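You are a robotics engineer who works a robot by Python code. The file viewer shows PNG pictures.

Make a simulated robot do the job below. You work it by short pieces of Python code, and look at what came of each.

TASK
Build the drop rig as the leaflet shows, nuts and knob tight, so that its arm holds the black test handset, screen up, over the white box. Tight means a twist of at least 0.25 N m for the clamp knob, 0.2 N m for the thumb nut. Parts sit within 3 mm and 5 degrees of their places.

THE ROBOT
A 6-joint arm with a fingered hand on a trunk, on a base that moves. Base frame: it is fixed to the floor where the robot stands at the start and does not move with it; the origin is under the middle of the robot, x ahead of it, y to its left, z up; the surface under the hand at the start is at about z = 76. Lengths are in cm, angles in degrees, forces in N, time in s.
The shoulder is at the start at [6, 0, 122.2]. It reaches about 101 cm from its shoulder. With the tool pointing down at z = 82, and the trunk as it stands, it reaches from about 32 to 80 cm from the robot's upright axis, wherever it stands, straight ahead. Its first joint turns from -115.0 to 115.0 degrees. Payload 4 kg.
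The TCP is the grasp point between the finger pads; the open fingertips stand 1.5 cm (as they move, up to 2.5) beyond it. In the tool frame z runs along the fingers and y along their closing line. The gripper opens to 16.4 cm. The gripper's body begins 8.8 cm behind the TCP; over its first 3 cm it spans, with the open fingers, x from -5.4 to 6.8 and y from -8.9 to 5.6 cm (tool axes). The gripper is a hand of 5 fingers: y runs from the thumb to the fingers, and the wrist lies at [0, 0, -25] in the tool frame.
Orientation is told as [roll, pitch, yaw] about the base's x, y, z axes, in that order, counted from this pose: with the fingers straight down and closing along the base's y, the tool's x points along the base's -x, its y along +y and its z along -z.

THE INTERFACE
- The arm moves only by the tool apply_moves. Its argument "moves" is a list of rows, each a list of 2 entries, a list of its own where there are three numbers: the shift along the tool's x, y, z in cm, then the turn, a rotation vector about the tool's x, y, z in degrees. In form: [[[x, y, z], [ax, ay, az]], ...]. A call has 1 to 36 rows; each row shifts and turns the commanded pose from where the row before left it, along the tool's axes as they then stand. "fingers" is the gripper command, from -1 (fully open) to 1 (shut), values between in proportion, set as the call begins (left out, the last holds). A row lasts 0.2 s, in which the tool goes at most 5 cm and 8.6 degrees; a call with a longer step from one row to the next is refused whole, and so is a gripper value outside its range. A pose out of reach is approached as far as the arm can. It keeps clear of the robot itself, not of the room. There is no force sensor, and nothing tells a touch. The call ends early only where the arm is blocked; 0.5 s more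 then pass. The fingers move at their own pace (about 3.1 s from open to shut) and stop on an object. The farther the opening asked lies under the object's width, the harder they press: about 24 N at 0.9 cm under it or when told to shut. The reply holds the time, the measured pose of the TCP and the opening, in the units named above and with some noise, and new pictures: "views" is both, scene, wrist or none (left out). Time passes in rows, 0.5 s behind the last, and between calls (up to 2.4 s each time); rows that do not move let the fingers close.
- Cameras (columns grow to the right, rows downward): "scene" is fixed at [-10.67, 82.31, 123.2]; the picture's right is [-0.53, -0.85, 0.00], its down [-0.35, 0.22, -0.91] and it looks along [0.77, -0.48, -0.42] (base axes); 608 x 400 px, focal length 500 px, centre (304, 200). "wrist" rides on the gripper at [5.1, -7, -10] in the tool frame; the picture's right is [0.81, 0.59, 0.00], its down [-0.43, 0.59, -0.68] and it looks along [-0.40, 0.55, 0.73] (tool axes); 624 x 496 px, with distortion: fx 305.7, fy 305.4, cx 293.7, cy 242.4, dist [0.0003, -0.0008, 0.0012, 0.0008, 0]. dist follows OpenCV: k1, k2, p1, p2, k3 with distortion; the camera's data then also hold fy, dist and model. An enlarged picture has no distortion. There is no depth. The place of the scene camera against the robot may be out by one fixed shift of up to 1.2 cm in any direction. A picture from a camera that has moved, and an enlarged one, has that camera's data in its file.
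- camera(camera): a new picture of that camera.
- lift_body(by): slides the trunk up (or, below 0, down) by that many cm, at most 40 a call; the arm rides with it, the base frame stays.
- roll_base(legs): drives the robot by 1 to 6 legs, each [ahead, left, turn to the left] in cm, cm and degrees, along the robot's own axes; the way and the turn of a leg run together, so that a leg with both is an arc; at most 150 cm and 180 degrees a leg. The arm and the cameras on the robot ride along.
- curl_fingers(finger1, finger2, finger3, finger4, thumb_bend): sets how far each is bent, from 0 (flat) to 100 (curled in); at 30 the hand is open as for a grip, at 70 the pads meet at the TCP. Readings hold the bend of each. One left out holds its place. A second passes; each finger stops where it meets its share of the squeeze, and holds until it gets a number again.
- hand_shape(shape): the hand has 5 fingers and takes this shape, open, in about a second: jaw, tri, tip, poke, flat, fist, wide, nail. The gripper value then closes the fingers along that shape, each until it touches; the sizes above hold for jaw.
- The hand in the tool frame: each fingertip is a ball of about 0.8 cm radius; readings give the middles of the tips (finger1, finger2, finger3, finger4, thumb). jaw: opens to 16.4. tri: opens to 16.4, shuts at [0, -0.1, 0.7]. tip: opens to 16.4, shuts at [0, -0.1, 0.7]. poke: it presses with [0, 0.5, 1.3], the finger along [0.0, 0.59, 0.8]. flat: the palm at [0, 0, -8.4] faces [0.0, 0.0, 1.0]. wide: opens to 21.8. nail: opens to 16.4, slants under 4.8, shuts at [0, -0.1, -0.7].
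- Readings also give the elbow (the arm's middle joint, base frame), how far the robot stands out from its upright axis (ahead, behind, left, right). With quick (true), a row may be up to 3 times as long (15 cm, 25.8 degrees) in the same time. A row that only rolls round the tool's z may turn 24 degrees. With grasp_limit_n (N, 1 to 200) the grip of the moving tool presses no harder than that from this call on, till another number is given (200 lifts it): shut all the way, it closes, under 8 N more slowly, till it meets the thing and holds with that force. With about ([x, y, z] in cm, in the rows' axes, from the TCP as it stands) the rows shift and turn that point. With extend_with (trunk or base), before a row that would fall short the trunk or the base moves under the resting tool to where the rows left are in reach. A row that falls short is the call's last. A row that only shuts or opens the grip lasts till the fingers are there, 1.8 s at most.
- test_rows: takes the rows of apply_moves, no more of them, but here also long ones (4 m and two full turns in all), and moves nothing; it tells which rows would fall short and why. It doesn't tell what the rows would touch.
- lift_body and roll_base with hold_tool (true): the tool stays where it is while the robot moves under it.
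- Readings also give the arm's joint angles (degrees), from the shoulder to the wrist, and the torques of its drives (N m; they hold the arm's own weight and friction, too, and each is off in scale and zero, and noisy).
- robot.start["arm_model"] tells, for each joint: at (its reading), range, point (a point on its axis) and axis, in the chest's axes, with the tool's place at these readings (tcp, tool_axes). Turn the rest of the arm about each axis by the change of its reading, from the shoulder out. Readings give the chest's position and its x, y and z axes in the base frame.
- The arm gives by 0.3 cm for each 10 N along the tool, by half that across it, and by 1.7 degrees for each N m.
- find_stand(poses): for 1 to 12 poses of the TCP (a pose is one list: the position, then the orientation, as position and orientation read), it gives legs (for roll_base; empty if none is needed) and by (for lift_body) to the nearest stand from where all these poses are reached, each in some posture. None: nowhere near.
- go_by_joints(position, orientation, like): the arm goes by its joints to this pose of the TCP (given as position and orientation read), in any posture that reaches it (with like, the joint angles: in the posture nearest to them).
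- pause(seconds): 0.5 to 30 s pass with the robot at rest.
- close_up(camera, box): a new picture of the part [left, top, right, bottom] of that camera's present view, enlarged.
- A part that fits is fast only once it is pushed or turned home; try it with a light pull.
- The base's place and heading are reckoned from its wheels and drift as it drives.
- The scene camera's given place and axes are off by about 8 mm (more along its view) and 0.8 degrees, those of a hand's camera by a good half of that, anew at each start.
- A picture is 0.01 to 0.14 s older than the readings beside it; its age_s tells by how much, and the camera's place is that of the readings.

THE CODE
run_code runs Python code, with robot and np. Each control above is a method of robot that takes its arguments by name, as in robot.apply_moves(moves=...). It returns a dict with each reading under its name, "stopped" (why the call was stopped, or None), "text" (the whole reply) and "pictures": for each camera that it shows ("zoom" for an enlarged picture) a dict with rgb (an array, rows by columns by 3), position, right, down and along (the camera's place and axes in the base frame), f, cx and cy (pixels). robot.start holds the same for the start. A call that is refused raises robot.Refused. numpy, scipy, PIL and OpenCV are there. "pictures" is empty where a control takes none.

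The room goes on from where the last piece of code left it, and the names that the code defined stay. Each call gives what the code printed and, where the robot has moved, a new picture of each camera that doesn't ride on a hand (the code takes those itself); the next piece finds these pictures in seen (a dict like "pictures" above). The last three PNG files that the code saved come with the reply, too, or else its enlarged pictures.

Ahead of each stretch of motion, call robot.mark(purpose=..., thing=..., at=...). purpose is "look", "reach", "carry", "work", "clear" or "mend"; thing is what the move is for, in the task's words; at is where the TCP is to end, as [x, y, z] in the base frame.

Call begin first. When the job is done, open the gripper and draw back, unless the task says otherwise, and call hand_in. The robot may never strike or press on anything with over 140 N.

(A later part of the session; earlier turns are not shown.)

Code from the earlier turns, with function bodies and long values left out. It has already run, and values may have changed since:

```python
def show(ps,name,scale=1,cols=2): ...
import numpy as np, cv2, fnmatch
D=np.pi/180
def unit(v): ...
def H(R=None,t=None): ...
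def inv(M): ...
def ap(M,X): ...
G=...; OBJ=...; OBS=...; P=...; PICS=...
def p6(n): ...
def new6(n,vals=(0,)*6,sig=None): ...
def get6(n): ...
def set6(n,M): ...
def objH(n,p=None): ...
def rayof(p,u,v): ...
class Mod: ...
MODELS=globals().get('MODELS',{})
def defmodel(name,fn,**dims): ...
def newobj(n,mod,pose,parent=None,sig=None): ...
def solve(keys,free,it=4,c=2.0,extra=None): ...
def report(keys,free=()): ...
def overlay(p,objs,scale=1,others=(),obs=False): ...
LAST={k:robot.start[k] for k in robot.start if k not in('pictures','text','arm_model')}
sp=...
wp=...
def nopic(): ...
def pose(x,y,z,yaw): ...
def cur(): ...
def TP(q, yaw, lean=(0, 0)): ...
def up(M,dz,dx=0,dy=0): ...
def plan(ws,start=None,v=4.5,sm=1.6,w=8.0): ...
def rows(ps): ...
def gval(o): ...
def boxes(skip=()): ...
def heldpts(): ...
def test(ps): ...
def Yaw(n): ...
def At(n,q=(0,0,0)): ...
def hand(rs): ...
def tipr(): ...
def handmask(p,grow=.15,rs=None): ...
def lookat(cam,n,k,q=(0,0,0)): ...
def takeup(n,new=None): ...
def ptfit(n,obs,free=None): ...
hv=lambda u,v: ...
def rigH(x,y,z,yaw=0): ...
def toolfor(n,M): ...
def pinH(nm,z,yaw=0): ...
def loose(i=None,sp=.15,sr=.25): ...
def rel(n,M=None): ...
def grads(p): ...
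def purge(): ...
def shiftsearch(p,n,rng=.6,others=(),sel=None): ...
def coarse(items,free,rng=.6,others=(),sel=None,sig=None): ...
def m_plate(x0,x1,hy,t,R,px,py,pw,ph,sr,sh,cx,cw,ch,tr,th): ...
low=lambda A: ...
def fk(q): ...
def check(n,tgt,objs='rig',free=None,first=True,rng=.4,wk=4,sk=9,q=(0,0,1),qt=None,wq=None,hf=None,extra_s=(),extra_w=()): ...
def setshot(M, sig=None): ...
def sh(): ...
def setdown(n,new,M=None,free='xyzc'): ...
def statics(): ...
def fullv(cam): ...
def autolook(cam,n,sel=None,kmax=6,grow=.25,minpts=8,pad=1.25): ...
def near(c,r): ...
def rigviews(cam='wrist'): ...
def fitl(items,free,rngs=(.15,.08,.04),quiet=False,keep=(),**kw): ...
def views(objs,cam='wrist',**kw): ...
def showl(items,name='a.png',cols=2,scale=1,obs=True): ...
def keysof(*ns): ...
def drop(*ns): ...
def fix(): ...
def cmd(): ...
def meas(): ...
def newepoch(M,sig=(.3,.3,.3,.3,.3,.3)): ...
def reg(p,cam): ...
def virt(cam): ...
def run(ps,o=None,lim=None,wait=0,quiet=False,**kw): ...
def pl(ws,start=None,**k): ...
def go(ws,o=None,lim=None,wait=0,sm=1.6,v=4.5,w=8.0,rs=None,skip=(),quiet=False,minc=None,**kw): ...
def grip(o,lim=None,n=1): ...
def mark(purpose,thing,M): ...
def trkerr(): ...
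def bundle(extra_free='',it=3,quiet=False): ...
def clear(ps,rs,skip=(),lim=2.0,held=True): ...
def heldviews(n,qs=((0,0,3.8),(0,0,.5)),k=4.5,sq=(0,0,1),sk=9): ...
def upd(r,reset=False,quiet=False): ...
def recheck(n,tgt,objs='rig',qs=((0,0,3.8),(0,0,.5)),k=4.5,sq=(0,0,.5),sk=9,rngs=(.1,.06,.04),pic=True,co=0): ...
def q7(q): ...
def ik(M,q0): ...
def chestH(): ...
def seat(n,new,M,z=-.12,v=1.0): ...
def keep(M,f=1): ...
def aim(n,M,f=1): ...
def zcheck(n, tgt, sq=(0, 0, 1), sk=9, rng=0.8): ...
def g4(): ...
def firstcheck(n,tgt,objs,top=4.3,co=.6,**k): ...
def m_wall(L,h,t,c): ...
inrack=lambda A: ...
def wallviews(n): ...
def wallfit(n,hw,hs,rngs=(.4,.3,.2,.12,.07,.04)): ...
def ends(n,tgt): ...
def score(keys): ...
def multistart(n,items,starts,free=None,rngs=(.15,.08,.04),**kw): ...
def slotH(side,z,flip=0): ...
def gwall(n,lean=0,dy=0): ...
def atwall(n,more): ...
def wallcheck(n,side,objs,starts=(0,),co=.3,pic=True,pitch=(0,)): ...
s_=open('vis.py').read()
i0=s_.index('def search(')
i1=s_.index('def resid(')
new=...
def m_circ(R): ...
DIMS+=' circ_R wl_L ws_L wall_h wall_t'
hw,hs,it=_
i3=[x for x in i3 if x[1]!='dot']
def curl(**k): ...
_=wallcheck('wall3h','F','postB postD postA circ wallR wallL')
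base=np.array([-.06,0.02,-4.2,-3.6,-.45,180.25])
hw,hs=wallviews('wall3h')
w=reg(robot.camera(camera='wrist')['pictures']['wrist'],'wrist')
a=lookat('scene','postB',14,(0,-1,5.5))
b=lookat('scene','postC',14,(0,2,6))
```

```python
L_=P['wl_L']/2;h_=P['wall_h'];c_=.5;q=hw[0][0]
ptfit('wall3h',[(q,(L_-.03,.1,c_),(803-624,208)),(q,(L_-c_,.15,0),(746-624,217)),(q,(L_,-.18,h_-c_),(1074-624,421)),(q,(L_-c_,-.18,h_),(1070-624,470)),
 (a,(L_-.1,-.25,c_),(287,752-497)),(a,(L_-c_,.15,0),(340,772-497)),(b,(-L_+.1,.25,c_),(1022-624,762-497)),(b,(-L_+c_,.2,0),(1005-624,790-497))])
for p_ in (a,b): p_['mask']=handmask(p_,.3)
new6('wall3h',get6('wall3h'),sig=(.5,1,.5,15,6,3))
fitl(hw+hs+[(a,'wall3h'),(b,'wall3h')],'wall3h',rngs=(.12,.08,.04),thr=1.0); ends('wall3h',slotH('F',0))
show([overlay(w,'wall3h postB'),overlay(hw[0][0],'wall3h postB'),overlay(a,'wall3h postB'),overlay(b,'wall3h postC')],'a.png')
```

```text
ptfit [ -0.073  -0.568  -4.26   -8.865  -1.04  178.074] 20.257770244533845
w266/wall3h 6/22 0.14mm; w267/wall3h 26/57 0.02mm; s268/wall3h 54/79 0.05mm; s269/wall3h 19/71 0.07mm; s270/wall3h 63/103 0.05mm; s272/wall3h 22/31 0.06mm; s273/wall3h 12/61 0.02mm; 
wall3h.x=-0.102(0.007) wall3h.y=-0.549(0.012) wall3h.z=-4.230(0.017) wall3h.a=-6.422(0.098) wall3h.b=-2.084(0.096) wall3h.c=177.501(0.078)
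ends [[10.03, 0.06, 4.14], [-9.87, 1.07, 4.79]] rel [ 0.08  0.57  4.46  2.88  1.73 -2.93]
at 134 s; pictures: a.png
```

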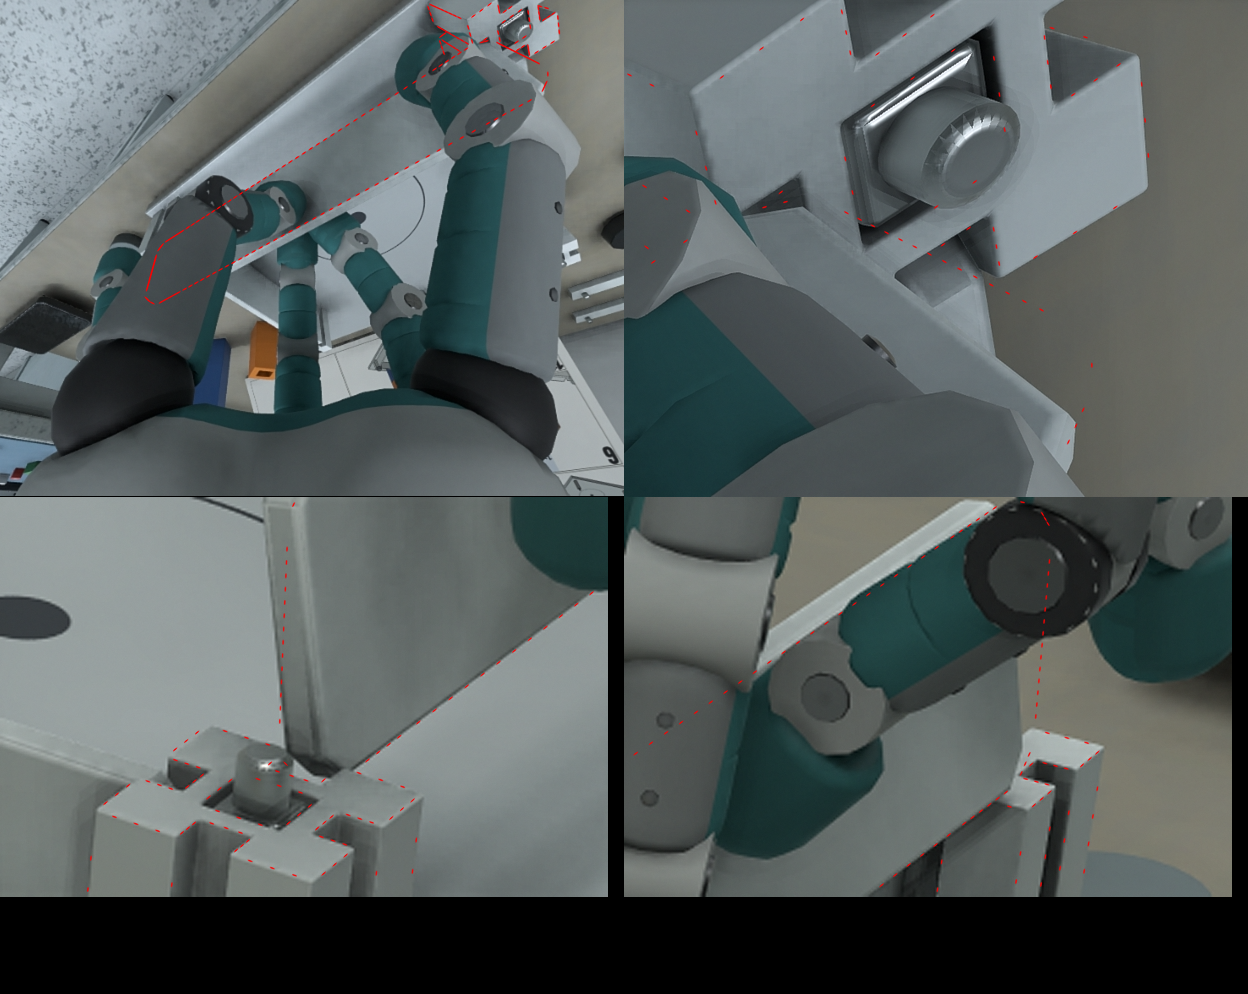

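```python
def linefit(n,obs,r,free=None):
    def ex():
        out=[]
        for p,A,B,uvs,sg in obs:
            M=objH(n,p);A_=ap(M,A);B_=ap(M,B)
            for uv in uvs:
                o,d=rayof(p,*uv); nn=unit(np.cross(d,B_-A_)); nn*=np.sign(nn@(M[:3,:3]@sg)); out.append(((o-A_)@nn-r)/.02)
        return np.array(out)
    solve([],free or n,it=10,extra=ex); print('linefit',get6(n),(ex()*.02).round(2))
r=.16;t_=P['wall_t']/2-r;Lr=L_-r
new6('wall3h',[-.1,-.7,-4.15,-14.8,-1,178])
obs=[(a,(Lr,-t_,1),(Lr,-t_,3),[(265,13),(283,223)],(.3,-1,0)),(a,(8,t_,r),(0,t_,r),[(400,236),(600,93)],(0,1,-1)),
 (b,(8,-t_,h_-r),(0,-t_,h_-r),[(146,153),(326,18)],(0,-1,1)),(b,(-Lr,t_,1),(-Lr,t_,3),[(393,163),(397,253)],(-.3,1,0)),(b,(8,t_,r),(0,t_,r),[(256,388),(376,298)],(0,1,-1)),
 (q,(Lr,t_,1),(Lr,t_,3),[(226,243),(376,362)],(1,.3,0))]
linefit('wall3h',obs,r)
im=hw[1][0]; show([overlay(im,'wall3h postB'),overlay(hw[0][0],'wall3h postB'),overlay(a,'wall3h postB'),overlay(b,'wall3h postC')],'a.png'); ends('wall3h',slotH('F',0))
```

```text
linefit [  0.036  -0.485  -4.372 -12.3    -1.293 178.006] [ 0.04 -0.04 -0.05  0.02 -0.1   0.04 -0.02  0.02 -0.02 -0.02  0.03 -0.03]
ends [[9.9, 0.1, 4.1], [-10.01, 0.89, 4.54]] rel [-0.06  0.49  4.32  8.75  0.9  -2.38]
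at 134 s; pictures: a.png
```

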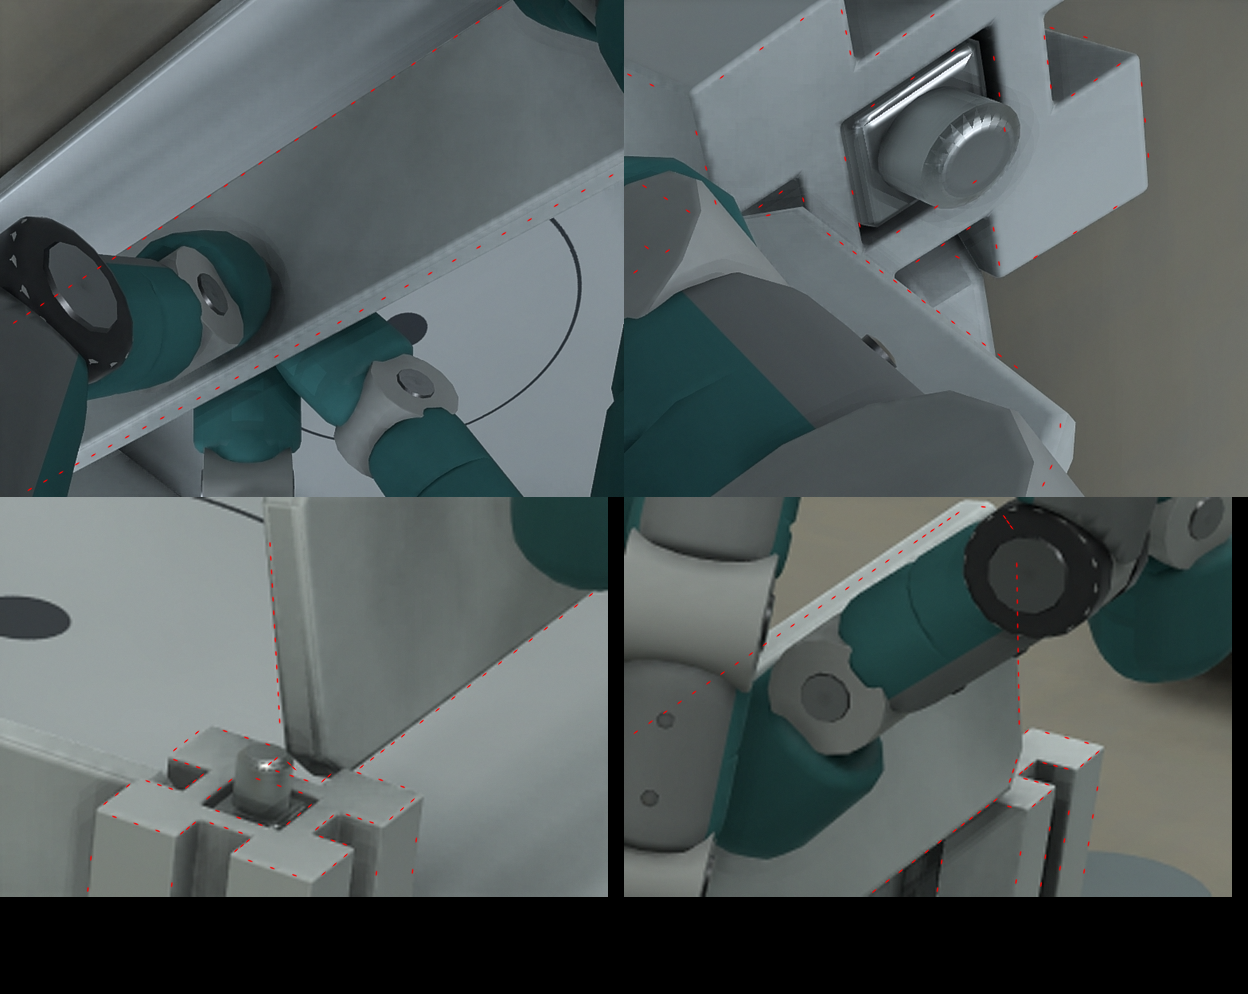

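```python
P['wall3h.a']=-15;P['wall3h.z']+=.1
new6('wall3h',get6('wall3h'),sig=(.5,1,.5,15,6,3))
fitl(hw+hs+[(a,'wall3h'),(b,'wall3h')],'wall3h',rngs=(.12,.08,.04),thr=1.0); ends('wall3h',slotH('F',0)); vcurl=get6('wall3h')
mark('mend','long wall',up(cmd(),.7))
go([(up(cmd(),.1),.05),(up(cmd(),.7),.25)],o=0,lim=24,sm=1,wait=3); print(LAST['bend'])
new6('wall3h',[vcurl[0],-.2,-4.22,-6,-.5,180])
_=wallcheck('wall3h','F','postB postD postA circ wallR',starts=(0,3,-3,-6))
```

```text
w267/wall3h 27/57 0.04mm; s268/wall3h 63/81 0.02mm; s269/wall3h 30/72 0.02mm; s270/wall3h 71/105 0.03mm; s272/wall3h 32/33 0.05mm; s273/wall3h 24/59 0.01mm; 
wall3h.x=0.012(0.048) wall3h.y=-0.572(0.015) wall3h.z=-4.256(0.022) wall3h.a=-15.164(0.110) wall3h.b=-1.128(0.062) wall3h.c=177.929(0.071)
ends [[9.92, 0.18, 4.22], [-9.99, 0.99, 4.64]] rel [-0.03  0.59  4.43 11.61  0.72 -2.44]
t136.0 RF[-9.18 -0.22 87.07] yaw-90.3 dev[ 0.11 -0.21 -0.26] rot[-0.11  0.14 -0.07] open0.19 q[36, 9, 138, 4, 31, -39] tq[0.74, -12.12, -5.16, -0.12, -0.12, -0.05] 
[19.0, 68.0, 68.0, 27.0, 69.0]
2 3 ['postB', 'postD', 'circ', 'wallR']
shift wrist postB [ 0.05 -0.03] q1.5; shift wrist postD [0.02 0.09] q3.2; shift wrist circ [0.15 0.06] q4.7; shift wrist wallR [0.28 0.31] q4.8; 
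w279/postB 24/54 0.07mm; w280/postD 24/117 0.20mm; w281/circ 31/35 0.04mm; w282/wallR 23/57 0.06mm; 
s62.x=-0.063(0.008) s62.y=0.192(0.019) s62.z=-0.281(0.017) s62.a=-0.198(0.069) s62.b=-0.003(0.064) s62.c=-0.075(0.038)
true-cmd [ 0.004  0.202 -0.282] [-0.19  0.06 -0.07] true-read [-0.11  0.41 -0.02] [-0.08 -0.07 -0.01]
[(178, np.float64(-8.2)), (180, np.float64(-8.3)), (180, np.float64(-8.3)), (184, np.float64(-8.3))]
w274/wall3h 12/36 0.06mm; w275/wall3h 30/56 0.03mm; s276/wall3h 64/88 0.01mm; s277/wall3h 23/70 0.07mm; s278/wall3h 64/122 0.03mm; 
wall3h.x=0.107(0.045) wall3h.y=-0.241(0.014) wall3h.z=-4.335(0.022) wall3h.a=-8.305(0.117) wall3h.b=-1.100(0.073) wall3h.c=179.686(0.061)
ends [[9.83, 0.11, 4.76], [-10.1, 0.36, 5.08]] rel [-0.14  0.23  4.92  4.74  0.84 -0.74]
at 136 s; pictures: scene, a.png
```

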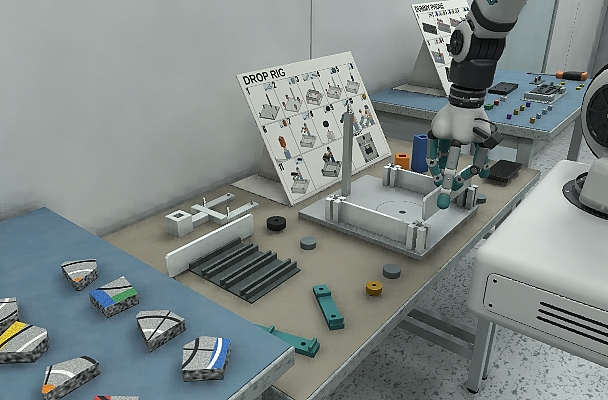

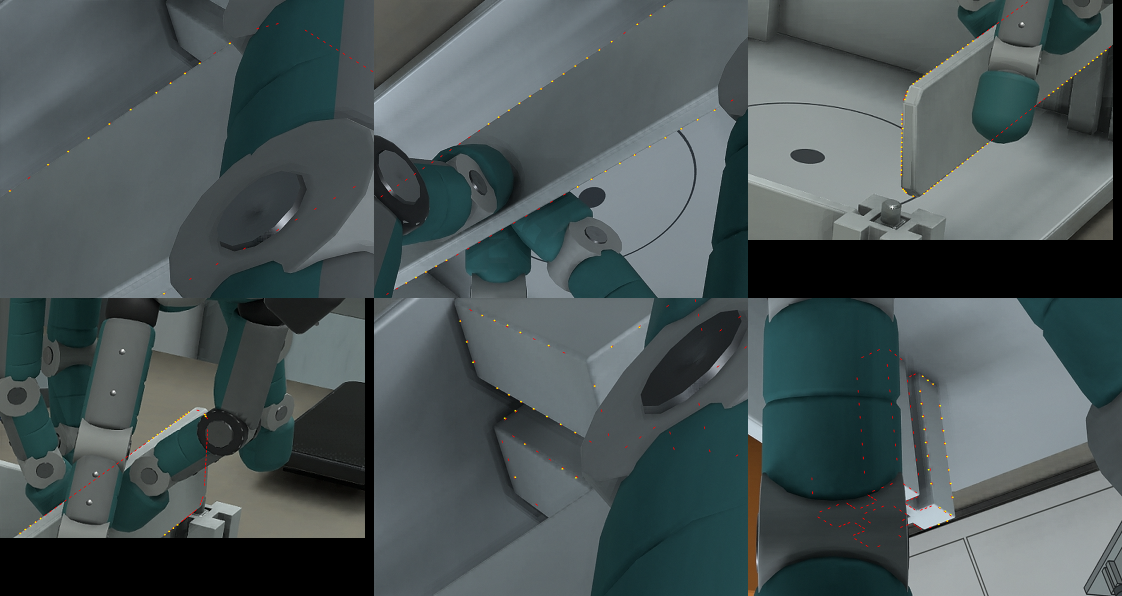

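```python
for k in [k for k in OBS if PICS[k[0]]['shot']>=59 and k[1] in('postB','postD','postA','wallR','wallL')]: OBS.pop(k)
new6('wall3h',np.r_[.04,get6('wall3h')[1:]],sig=(.05,.5,.5,4,6,3)); fitl(_[0]+_[1],'wall3h',rngs=(.06,.03),thr=1.0)
go([(aim('wall3h',slotH('F',4.9),.7),.2),(aim('wall3h',slotH('F',4.62),.7),.15)],sm=1,w=1.8)
def wallcheck(n,side,objs,starts=(0,),co=.3,pic=True,pitch=(0,),xs=.5):
    drop(n); hw,hs=wallviews(n); it=views(objs); print(len(hw),len(hs),[n_ for p,n_ in it])
    coarse([x for x in it if not x[1].startswith('wall')],sh()+':xyz',co,others=statics()); k=fitl(it,sh()); trkerr()
    v0=get6(n); new6(n,v0,sig=(xs,.5,.5,6,6,3))
    multistart(n,hw+hs,[np.array([-.05*b,.055*a,0,a,b,0]) for a in starts for b in pitch],rngs=(.3,.15,.08,.04),thr=1.0)
    ends(n,slotH(side,0))
    if pic: showl((hw+hs[:2]+it)[:6],cols=3,scale=.6)
    else: nopic()
    purge(); return hw,hs,it
_=wallcheck('wall3h','F','postB postD postA circ wallR',starts=(0,2,4),xs=.07)
```

```text
w274/wall3h 11/35 0.11mm; w275/wall3h 30/56 0.04mm; s276/wall3h 65/88 0.02mm; s277/wall3h 23/70 0.08mm; s278/wall3h 64/122 0.03mm; 
wall3h.x=0.075(0.034) wall3h.y=-0.249(0.012) wall3h.z=-4.323(0.018) wall3h.a=-8.260(0.105) wall3h.b=-1.070(0.068) wall3h.c=179.708(0.058)
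t137.5 RF[-9.29 -0.12 86.74] yaw-89.6 dev[ 0.11 -0.39 -0.05] rot[ 0.   -0.1  -0.02] open0.24 q[39, 7, 141, 14, 27, -51] tq[0.65, -11.63, -5.37, -0.04, -0.28, -0.05] 
2 3 ['postB', 'circ', 'wallR']
shift wrist postB [-0.04 -0.3 ] q1.4; shift wrist circ [-0.06 -0.23] q4.5; 
w288/postB 27/51 0.05mm; w289/circ 26/38 0.02mm; w290/wallR 23/60 0.02mm; 
s63.x=0.049(0.014) s63.y=0.097(0.028) s63.z=-0.043(0.022) s63.a=0.004(0.119) s63.b=0.166(0.081) s63.c=-0.202(0.066)
true-cmd [ 0.078  0.076 -0.043] [ 0.06  0.16 -0.2 ] true-read [-0.03  0.47  0.01] [ 0.06  0.25 -0.18]
[(113, np.float64(-10.0)), (112, np.float64(-10.0)), (112, np.float64(-10.0))]
w283/wall3h 13/37 0.18mm; w284/wall3h 24/56 0.18mm; s285/wall3h 53/83 0.11mm; s286/wall3h 20/76 0.04mm; s287/wall3h 54/107 0.11mm; 
wall3h.x=0.276(0.026) wall3h.y=-0.370(0.009) wall3h.z=-4.371(0.015) wall3h.a=-10.023(0.118) wall3h.b=-0.721(0.058) wall3h.c=179.008(0.043)
ends [[9.71, -0.1, 4.88], [-10.22, 0.19, 4.7]] rel [-0.25  0.05  4.79  1.88 -0.53 -0.81]
at 138 s; pictures: scene, a.png
```

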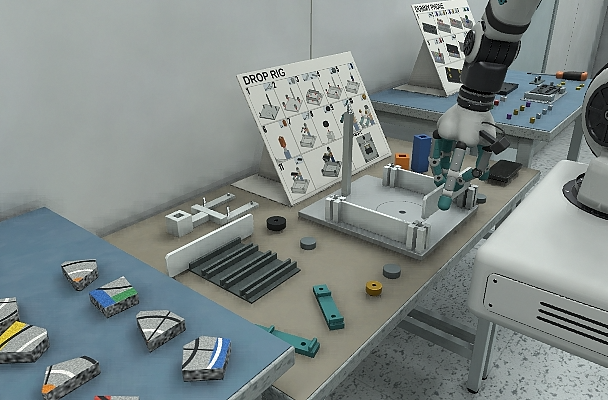

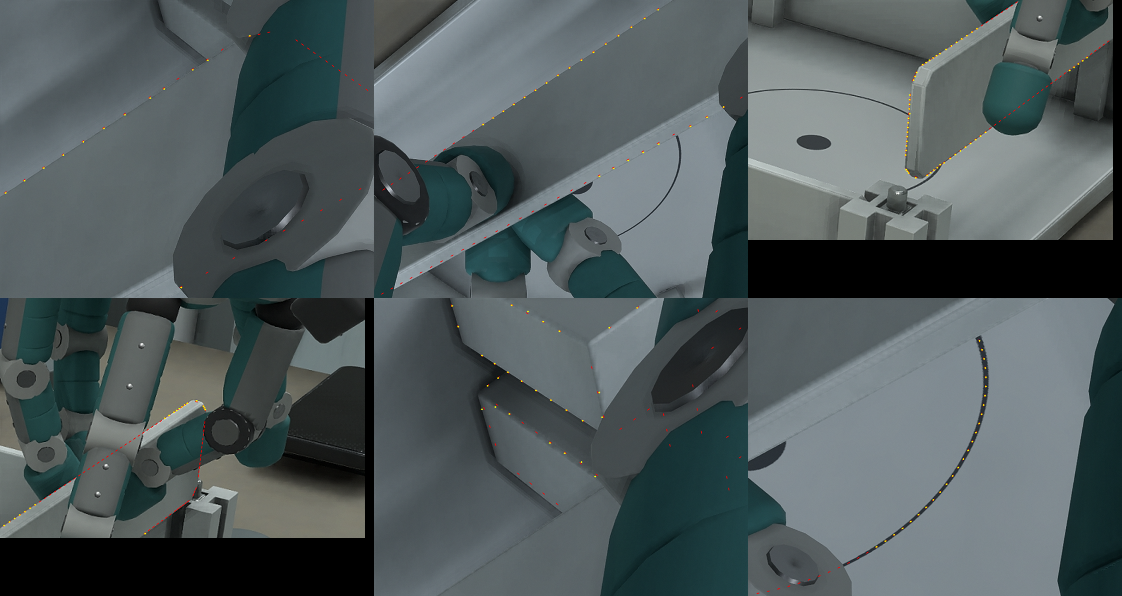

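```python
hw,hs,it=_
a=lookat('scene','postB',14,(0,-1,5.5)); b=lookat('scene','postC',14,(0,2,6))
for p_ in (a,b): p_['mask']=handmask(p_,.3)
ex_=[(a,'wall3h'),(b,'wall3h')]
res=[]
for da,db,dc in [(0,0,0),(0,1,0),(0,1,-.7),(2,1,0),(2,0,-.7),(-2,1,-.7),(0,.5,.5)]:
    new6('wall3h',[.06,-.25+.055*da,-4.3,-8.3+da,-1.07+db,179.7+dc],sig=(.1,.5,.5,6,6,3))
    keys=fitl(hw+hs+ex_+it,'wall3h '+sh(),rngs=(.2,.12,.07,.04),thr=1.0,quiet=True); res.append((score(keys),get6('wall3h'),get6(sh()))); print(res[-1])
sc_,v,s_=max(res,key=lambda x:x[0])
for k,x in zip(p6('wall3h')+p6(sh()),np.r_[v,s_]): P[k]=float(x)
fitl(hw+hs+ex_+it,'wall3h '+sh(),rngs=(.05,.03),thr=1.0); ends('wall3h',slotH('F',0))
showl(hw+ex_)
```

```text
(np.float64(261.0), array([  0.083,  -0.406,  -4.256, -10.407,  -0.729, 178.983]), array([ 0.012,  0.064, -0.08 ,  0.108, -0.021, -0.147]))
(np.float64(261.0), array([  0.084,  -0.406,  -4.256, -10.407,  -0.728, 178.983]), array([ 0.012,  0.065, -0.08 ,  0.108, -0.021, -0.147]))
(np.float64(261.0), array([  0.084,  -0.406,  -4.256, -10.407,  -0.729, 178.982]), array([ 0.012,  0.064, -0.08 ,  0.108, -0.021, -0.146]))
(np.float64(261.0), array([  0.084,  -0.406,  -4.256, -10.406,  -0.729, 178.983]), array([ 0.012,  0.064, -0.08 ,  0.108, -0.021, -0.147]))
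(np.float64(261.0), array([  0.084,  -0.406,  -4.256, -10.406,  -0.729, 178.982]), array([ 0.012,  0.064, -0.08 ,  0.109, -0.021, -0.146]))
(np.float64(261.0), array([  0.084,  -0.406,  -4.256, -10.407,  -0.728, 178.982]), array([ 0.012,  0.065, -0.08 ,  0.107, -0.022, -0.147]))
(np.float64(265.0), array([  0.063,  -0.373,  -4.315, -10.562,  -0.277, 179.323]), array([ 0.016,  0.077, -0.086,  0.058, -0.041, -0.147]))
w283/wall3h 12/34 0.02mm; w284/wall3h 30/56 0.04mm; s285/wall3h 54/84 0.04mm; s286/wall3h 19/76 0.05mm; s287/wall3h 54/108 0.03mm; s291/wall3h 31/36 0.05mm; s292/wall3h 14/60 0.04mm; w288/postB 19/52 0.03mm; w289/circ 25/37 0.01mm; w290/wallR 23/60 0.05mm; 
wall3h.x=0.059(0.063) wall3h.y=-0.372(0.018) wall3h.z=-4.317(0.033) wall3h.a=-10.563(0.112) wall3h.b=-0.290(0.115) wall3h.c=179.316(0.071) s63.x=0.016(0.007) s63.y=0.073(0.023) s63.z=-0.084(0.014) s63.a=0.070(0.084) s63.b=-0.035(0.050) s63.c=-0.138(0.046)
ends [[9.91, 0.01, 4.97], [-10.01, 0.15, 4.64]] rel [-0.05  0.08  4.81  2.21 -0.95 -0.4 ]
at 138 s; pictures: a.png
```

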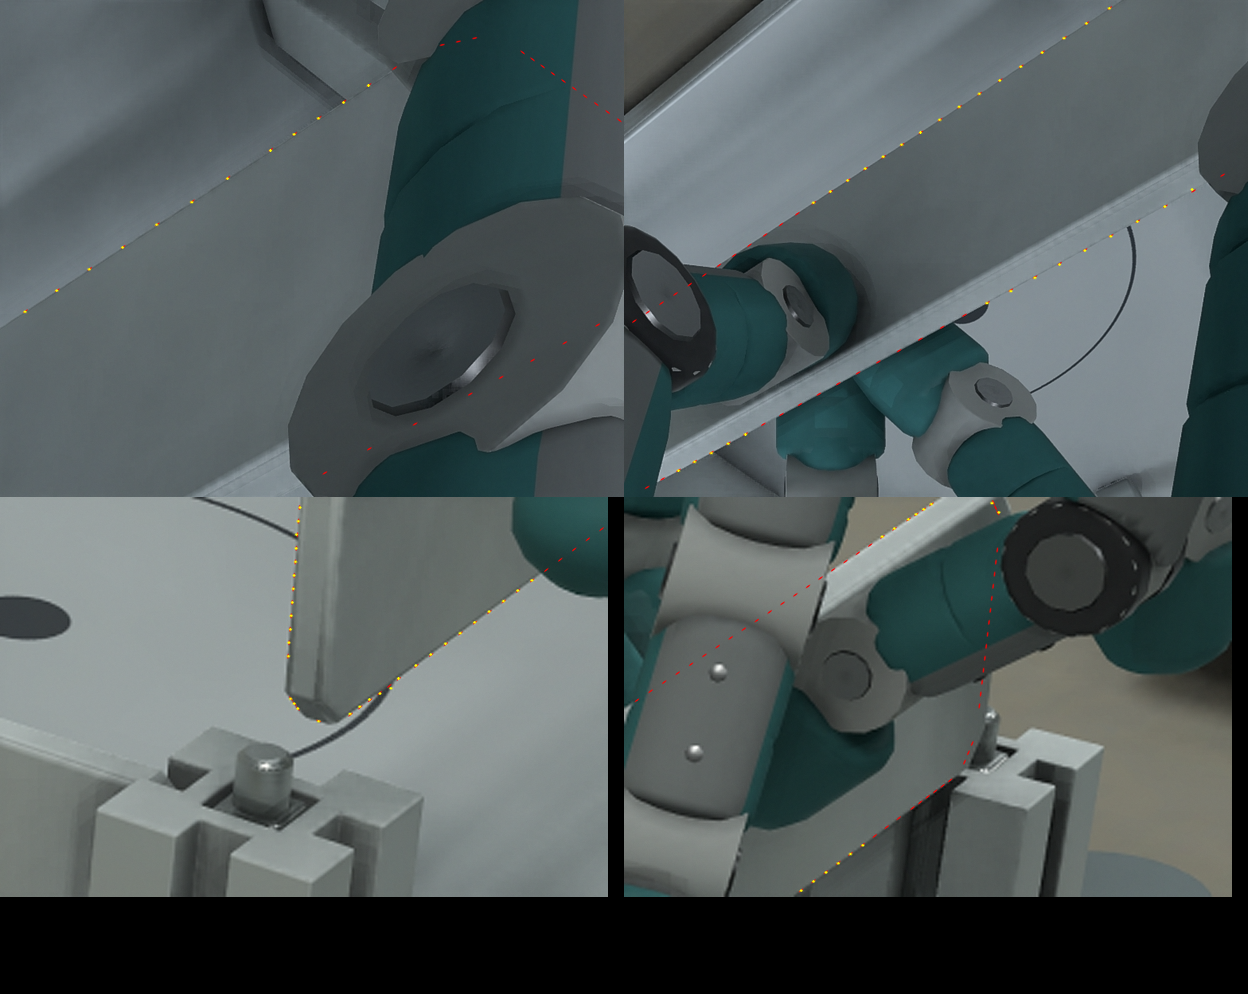

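```python
sc_,v,s_=res[0]
for k,x in zip(p6('wall3h')+p6(sh()),np.r_[v,s_]): P[k]=float(x)
P['wall3h.x']=.07; P['wall3h.c']=179.05; P['wall3h.b']=-.65
ends('wall3h',slotH('F',0))
mark('carry','long wall',aim('wall3h',slotH('F',0)))
go([(aim('wall3h',slotH('F',4.65),.9),.15),(aim('wall3h',slotH('F',4.0),.9),.25)],sm=1,w=1.5)
def wallcheck(n,side,objs,starts=((0,0,0),),co=.3,pic=True,xs=.5):
    drop(n); hw,hs=wallviews(n); it=views(objs); print(len(hw),len(hs),[n_ for p,n_ in it])
    coarse([x for x in it if not x[1].startswith('wall')],sh()+':xyz',co,others=statics()); k=fitl(it,sh(),quiet=True)
    v0=get6(n); s0=get6(sh()); res=[]
    for da,db,dc in starts:
        new6(n,v0+[-.05*db,.055*da,0,da,db,dc],sig=(xs,.5,.5,6,6,3))
        for k,x in zip(p6(sh()),s0): P[k]=float(x)
        fitl(hw+hs,n,rngs=(.25,.15),thr=1.0,quiet=True)
        keys=fitl(hw+hs+it,n+' '+sh(),rngs=(.1,.06,.04),thr=1.0,quiet=True); res.append((score(keys),get6(n),get6(sh())))
    print([(int(s),v[3:].round(1).tolist()) for s,v,_ in res]); sc_,v,s_=max(res,key=lambda x:x[0])
    for k,x in zip(p6(n)+p6(sh()),np.r_[v,s_]): P[k]=float(x)
    fitl(hw+hs+it,n+' '+sh(),rngs=(.04,.03),thr=1.0); trkerr(); ends(n,slotH(side,0))
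    pa,pb=dict(F=('postB','postC'),K=('postA','postD'))[side]
    a=lookat('scene',pa,14,(0,-1,5)); b=lookat('scene',pb,14,(0,2,5.5))
    showl([hw[-1],(a,n),(b,n)],cols=3,scale=.75)
    for k in [k for k in OBS if PICS[k[0]]['shot']==G['shot']]: OBS.pop(k)
    purge(); return hw,hs,it
ST=[(0,0,0),(2,0,0),(-2,0,0),(0,2,0),(0,-2,0)]
_=wallcheck('wall3h','F','postB postD postA circ wallR',starts=ST,xs=.08)
```

```text
ends [[9.9, 0.0, 4.97], [-10.03, 0.25, 4.76]] rel [-0.06  0.13  4.87  2.05 -0.64 -0.7 ]
t139.0 RF[-9.31 -0.01 85.87] yaw-88.9 dev[ 0.27 -0.23 -0.07] rot[0.34 0.06 0.16] open0.24 q[40, 8, 142, 19, 23, -57] tq[0.44, -11.51, -4.69, 0.05, 0.04, -0.11] 
2 3 ['postB', 'circ', 'wallR']
shift wrist postB [-0.24  0.06] q1.8; shift wrist circ [-0.3  0.2] q4.7; 
[(210, [-12.0, 0.2, 178.7]), (209, [-12.0, 0.2, 178.7]), (210, [-12.0, 0.2, 178.7]), (212, [-11.9, 0.2, 178.7]), (213, [-12.1, 0.2, 178.7])]
w293/wall3h 14/28 0.06mm; w294/wall3h 31/56 0.03mm; s295/wall3h 45/82 0.01mm; s296/wall3h 15/70 0.02mm; s297/wall3h 45/101 0.01mm; w298/postB 22/48 0.11mm; w299/circ 24/33 0.07mm; w300/wallR 27/63 0.03mm; 
wall3h.x=0.159(0.069) wall3h.y=-0.458(0.017) wall3h.z=-4.293(0.034) wall3h.a=-12.101(0.141) wall3h.b=0.176(0.108) wall3h.c=178.690(0.068) s64.x=0.021(0.008) s64.y=0.201(0.025) s64.z=-0.151(0.017) s64.a=0.197(0.085) s64.b=-0.007(0.054) s64.c=0.128(0.062)
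true-cmd [ 0.086  0.182 -0.152] [ 0.18 -0.07  0.13] true-read [-0.19  0.41 -0.08] [-0.15 -0.13 -0.03]
ends [[10.01, -0.02, 4.04], [-9.91, -0.01, 3.73]] rel [ 0.05 -0.02  3.88  1.69 -0.88 -0.01]
at 139 s; pictures: scene, a.png
```

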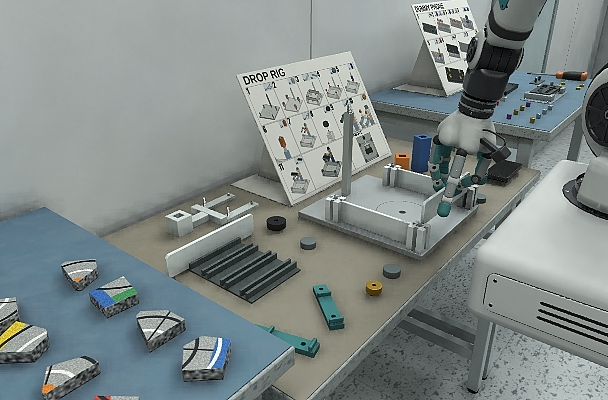

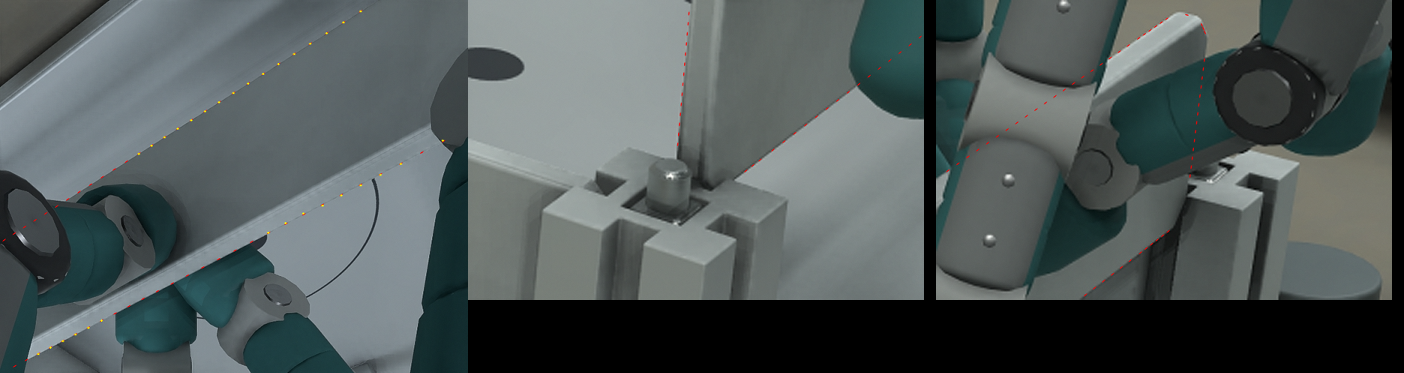

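```python
P['wall3h.b']-=.3
go([(aim('wall3h',slotH('F',3.8)@H(None,[-.01,0,0])),.1),(aim('wall3h',slotH('F',2.7)),.3)],sm=1,w=1.5)
_=wallcheck('wall3h','F','postB postD postA circ wallR',starts=[(0,0,0),(0,2.5,0),(0,-2.5,0),(0,5,0),(0,-5,0)],xs=.1)
r_=rel('wall3h',slotH('F',0))
if abs(r_[4])<1.5:
    d=up(cmd(),-r_[2]-.15); go([(up(d,.7),.8),(d,.45)],sm=1,rs=tipr(),skip=('rig',))
    OBJ['wall3h']['ghost']=True; OBJ['wallF']=dict(model='wl',parent='rig',free=''); new6('wallF'); set6('wallF',inv(objH('rig'))@slotH('F',0))
    s=lookat('scene','wallF',6,(0,0,2)); show([overlay(s,'wallF',1,statics(),True)],'b.png')
```

```text
t140.6 RF[-9.45 -0.02 84.67] yaw-88.8 dev[ 0.16 -0.44 -0.01] rot[0.26 0.03 0.21] open0.24 q[41, 10, 144, 24, 20, -64] tq[0.31, -10.96, -3.22, 0.04, 0.66, -0.13] 
2 3 ['postB', 'circ', 'wallR']
shift wrist postB [ 0.24 -0.3 ] q1.2; shift wrist circ [ 0.19 -0.13] q3.9; 
[(95, [-10.2, 3.5, 178.7]), (98, [-10.1, 3.8, 178.7]), (78, [-11.7, -2.1, 179.0]), (194, [-12.0, 6.8, 177.8]), (66, [-11.7, -4.3, 179.2])]
w303/wall3h 13/26 0.03mm; w304/wall3h 32/59 0.04mm; s305/wall3h 42/83 0.03mm; s306/wall3h 14/59 0.03mm; s307/wall3h 41/92 0.02mm; w308/postB 19/41 0.10mm; w309/circ 23/31 0.08mm; w310/wallR 16/41 0.08mm; 
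wall3h.x=0.267(0.081) wall3h.y=-0.423(0.017) wall3h.z=-4.407(0.040) wall3h.a=-12.420(0.168) wall3h.b=6.769(0.124) wall3h.c=177.780(0.086) s65.x=0.080(0.011) s65.y=0.023(0.028) s65.z=-0.096(0.016) s65.a=-0.082(0.095) s65.b=-0.076(0.054) s65.c=-0.055(0.070)
true-cmd [ 0.083 -0.005 -0.096] [-0.1  -0.04 -0.05] true-read [-0.07  0.43 -0.08] [-0.36 -0.08 -0.26]
ends [[9.58, -0.12, 3.79], [-10.22, 0.01, 1.52]] rel [-0.32 -0.06  2.65  0.54 -6.54 -0.37]
at 141 s; pictures: scene, a.png
```

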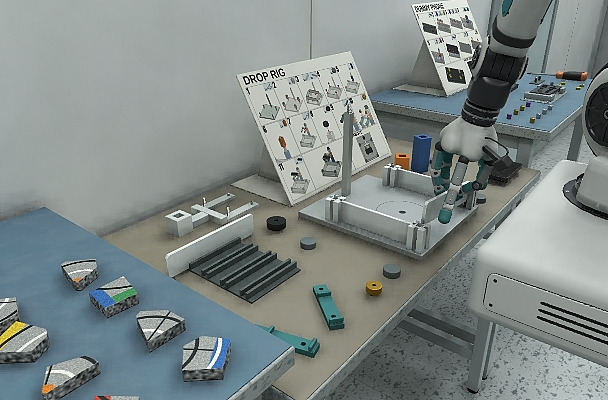

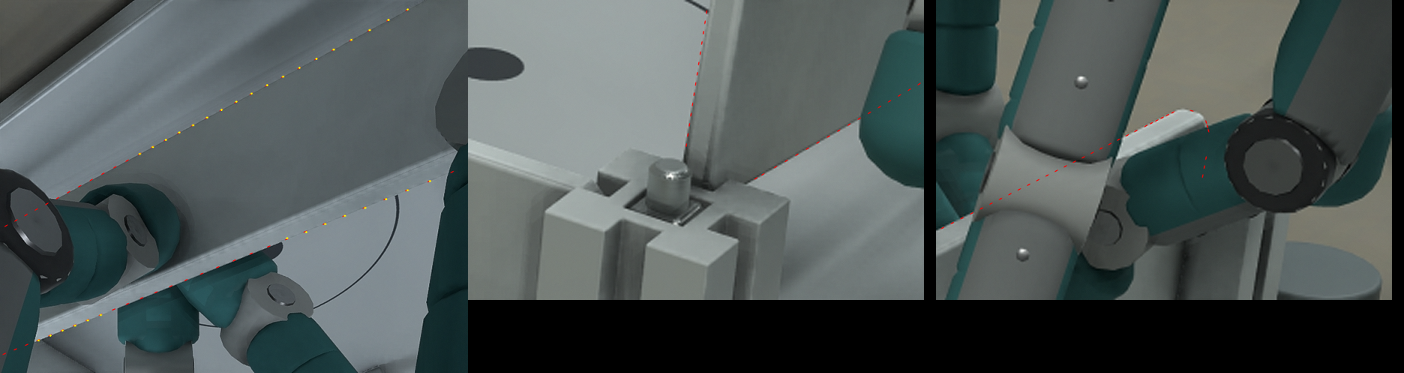

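```python
a=lookat('scene','postB',24,(0,-1,4.6)); q=lookat('wrist','postB',3.5,(0,-1.5,4))
show([overlay(a,'wall3h postB'),overlay(q,'wall3h postB')],'a.png',1.1)
hw,hs,it=_
for x in (.1,-.1,-.25):
    v=get6('wall3h'); new6('wall3h',np.r_[x,v[1:]],sig=(.01,.5,.5,6,6,3)); k=fitl(hw+hs+it,'wall3h '+sh(),rngs=(.1,.06,.04),thr=1.0,quiet=True); print(x,score(k),get6('wall3h'),get6(sh())); ends('wall3h',slotH('F',0))
```

```text
0.1 190.0 [  0.099  -0.438  -4.337 -12.208   6.789 177.772] [ 0.071  0.003 -0.092 -0.036 -0.075  0.005]
ends [[9.74, -0.07, 3.87], [-10.06, 0.05, 1.57]] rel [-0.16 -0.01  2.72  0.32 -6.61 -0.31]
-0.1 194.0 [ -0.1    -0.444  -4.28  -12.001   6.763 177.76 ] [ 0.057 -0.039 -0.074  0.069 -0.025  0.11 ]
ends [[9.91, 0.0, 3.96], [-9.88, 0.08, 1.63]] rel [ 0.01  0.04  2.79  0.14 -6.71 -0.22]
-0.25 191.0 [ -0.25   -0.455  -4.224 -11.841   6.777 177.757] [ 0.048 -0.06  -0.067  0.12  -0.015  0.172]
ends [[10.04, 0.05, 4.03], [-9.75, 0.11, 1.68]] rel [ 0.15  0.08  2.85 -0.02 -6.78 -0.16]
at 141 s; pictures: a.png
```

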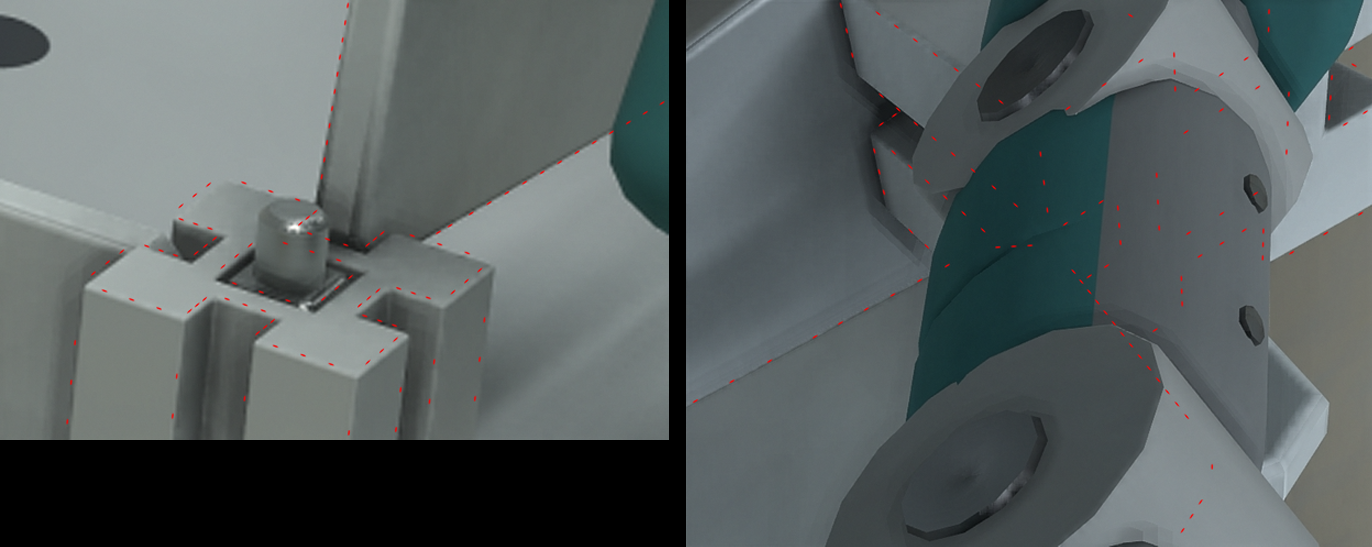

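```python
def cornerview(n):
    L=P['wl_L']/2; p=lookat('wrist',n,7,(L-.2,0,P['wall_h']-.4)); p.pop('mask'); return p
topc=lambda A:(A[:,0]>P['wl_L']/2-.9)&(A[:,2]>3.2)
q=cornerview('wall3h'); 
new6('wall3h',get6('wall3h'),sig=(.3,.5,.5,6,6,3))
im0=overlay(q,'wall3h')
k=fitl(hw+hs+it,[],rngs=(.04,),thr=1.0,quiet=True)
fitl([(q,'wall3h')],'wall3h '+sh(),rngs=(.15,.1,.05),sel=topc,keep=k); ends('wall3h',slotH('F',0))
show([im0,overlay(q,'wall3h',obs=True)],'a.png')
```

```text
w315/wall3h 3/6 0.12mm; 
wall3h.x=-0.247(0.018) wall3h.y=-0.454(0.021) wall3h.z=-4.226(0.032) wall3h.a=-11.826(0.138) wall3h.b=6.738(0.204) wall3h.c=177.744(0.170) s65.x=0.047(0.010) s65.y=-0.065(0.027) s65.z=-0.065(0.015) s65.a=0.139(0.092) s65.b=-0.005(0.053) s65.c=0.171(0.068)
ends [[10.04, 0.05, 4.03], [-9.75, 0.12, 1.68]] rel [ 0.14  0.08  2.85 -0.04 -6.76 -0.18]
at 141 s; pictures: a.png
```

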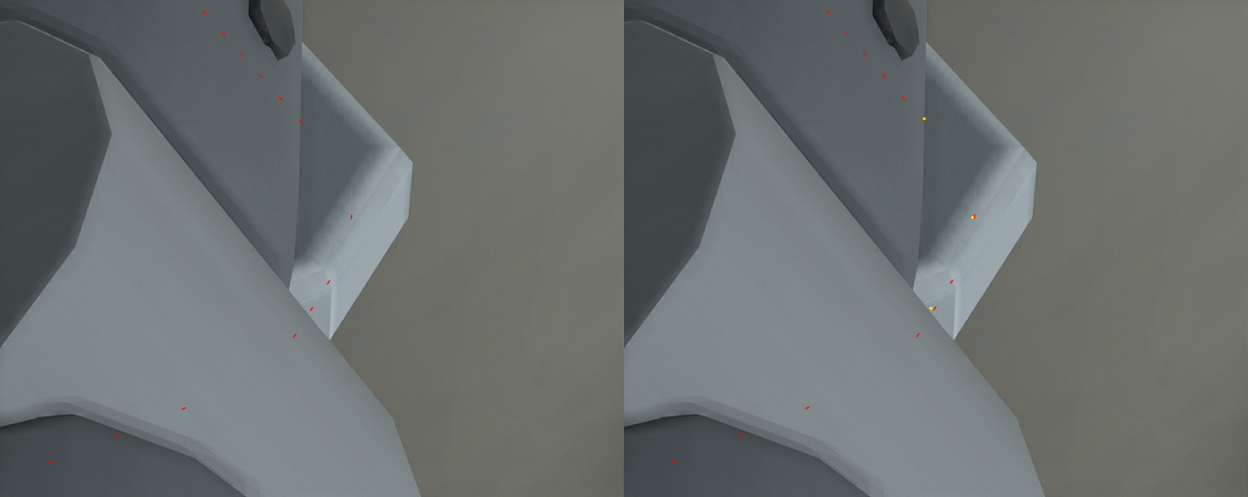

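```python
OBS.pop((q['id'],'wall3h'))
def lineres(n,obs,r=.16):
    out=[]
    for p,A,B,uvs,sg in obs:
        M=objH(n,p);A_=ap(M,A);B_=ap(M,B)
        for uv in uvs:
            o,d=rayof(p,*uv); nn=unit(np.cross(d,B_-A_)); nn*=np.sign(nn@(M[:3,:3]@sg)); out.append(((o-A_)@nn-r)/.005)
    return np.array(out)
obs=[(q,(Lr,t_,1),(Lr,t_,3),[(305,46),(398,149)],(1,.3,0))]
new6('wall3h',get6('wall3h'),sig=(.5,.5,.5,6,6,3))
solve(k,'wall3h '+sh(),it=6,extra=lambda:lineres('wall3h',obs)); report(k,'wall3h '+sh()); ends('wall3h',slotH('F',0))
show([overlay(q,'wall3h'),overlay(a,'wall3h postB')],'a.png')
```

```text
w303/wall3h 12/19 0.02mm; w304/wall3h 32/59 0.04mm; s305/wall3h 43/84 0.03mm; s306/wall3h 14/61 0.06mm; s307/wall3h 43/95 0.03mm; w308/postB 21/40 0.25mm; w309/circ 23/31 0.07mm; w310/wallR 16/41 0.04mm; 
wall3h.x=-0.420(0.014) wall3h.y=-0.466(0.022) wall3h.z=-4.164(0.034) wall3h.a=-11.667(0.136) wall3h.b=6.839(0.202) wall3h.c=177.790(0.169) s65.x=0.041(0.010) s65.y=-0.080(0.027) s65.z=-0.062(0.015) s65.a=0.163(0.093) s65.b=-0.007(0.054) s65.c=0.237(0.070)
ends [[10.2, 0.12, 4.11], [-9.59, 0.13, 1.72]] rel [ 0.31  0.12  2.91 -0.19 -6.89 -0.06]
at 141 s; pictures: a.png
```

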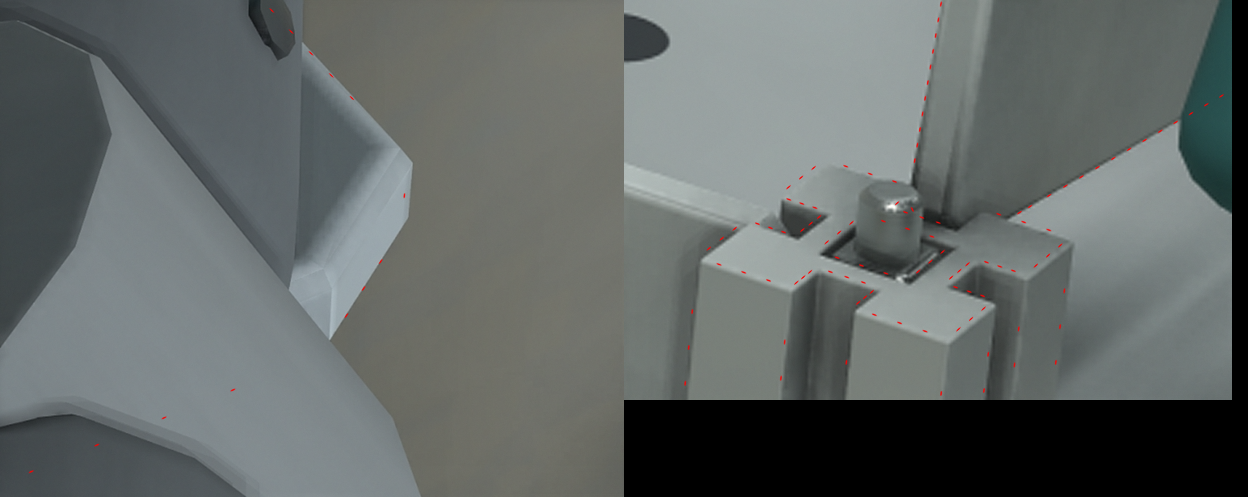

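```python
for k_ in [k for k in OBS if PICS[k[0]]['shot']==G['shot']]: OBS.pop(k_)
mark('mend','long wall',up(cmd(),1.15))
go([(up(cmd(),1.15,0,-.05),.3)],sm=1)
def m_wall(L,h,t,c,_f=m_wall):
    m=_f(L,h,t,c); r=.16; a=L/2-r; tt=t/2-r
    for sy in (-1,1): m.seg([a,sy*tt,h-c-.1],[a,sy*tt,h-c-1.1],[0,sy,0],[1,0,0],8,r,3)
    return m
MODELS['wl']=(m_wall,MODELS['wl'][1])
def wallviews(n):
    L=P[MODELS[OBJ[n]['model']][1][0]]/2; out=[]
    for cam in ('wrist','scene'):
        for sel in (lambda A:A[:,0]>L-3.5,lambda A:A[:,0]<-L+3.5,lambda A:abs(A[:,0])<=L-3.5):
            p=autolook(cam,n,sel,minpts=6,kmax=5 if cam=='wrist' else 8)
            if p is not None: out.append((p,n))
    return [x for x in out if x[0]['cam']=='wrist'],[x for x in out if x[0]['cam']=='scene']
new6('wall3h',[-.07,-.46,-4.2,-11.8,.5,178.5])
_=wallcheck('wall3h','F','postB postD postA circ wallR',starts=[(0,0,0),(0,2.5,0),(0,-2,0)],xs=.03)
q=cornerview('wall3h'); show([overlay(q,'wall3h')],'b.png')
```

```text
t141.9 RF[-9.45 -0.07 85.82] yaw-88.8 dev[ 0.11 -0.3  -0.08] rot[0.16 0.13 0.21] open0.25 q[40, 7, 144, 22, 21, -61] tq[0.2, -11.78, -5.11, -0.12, -0.14, 0.01] 
2 3 ['postB', 'circ', 'wallR']
shift wrist postB [-0.23  0.17] q1.8; shift wrist circ [-0.25  0.31] q4.7; 
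[(200, [-12.1, 0.8, 178.4]), (201, [-12.1, 1.1, 178.6]), (201, [-12.2, 0.7, 178.4])]
w316/wall3h 13/29 0.02mm; w317/wall3h 31/55 0.03mm; s318/wall3h 51/93 0.02mm; s319/wall3h 9/69 0.04mm; s320/wall3h 52/112 0.02mm; w321/postB 16/41 0.13mm; w322/circ 24/36 0.08mm; w323/wallR 16/39 0.04mm; 
wall3h.x=0.026(0.029) wall3h.y=-0.457(0.019) wall3h.z=-4.296(0.034) wall3h.a=-12.266(0.130) wall3h.b=0.997(0.166) wall3h.c=178.556(0.115) s66.x=-0.006(0.010) s66.y=0.136(0.027) s66.z=-0.211(0.018) s66.a=0.068(0.097) s66.b=0.055(0.062) s66.c=0.210(0.074)
true-cmd [ 0.039  0.129 -0.211] [0.08 0.03 0.21] true-read [-0.07  0.42 -0.13] [-0.07 -0.1   0.  ]
ends [[9.99, 0.07, 3.96], [-9.94, 0.04, 3.61]] rel [ 0.02  0.06  3.79  0.29 -1.01  0.07]
at 142 s; pictures: scene, a.png, b.png
```

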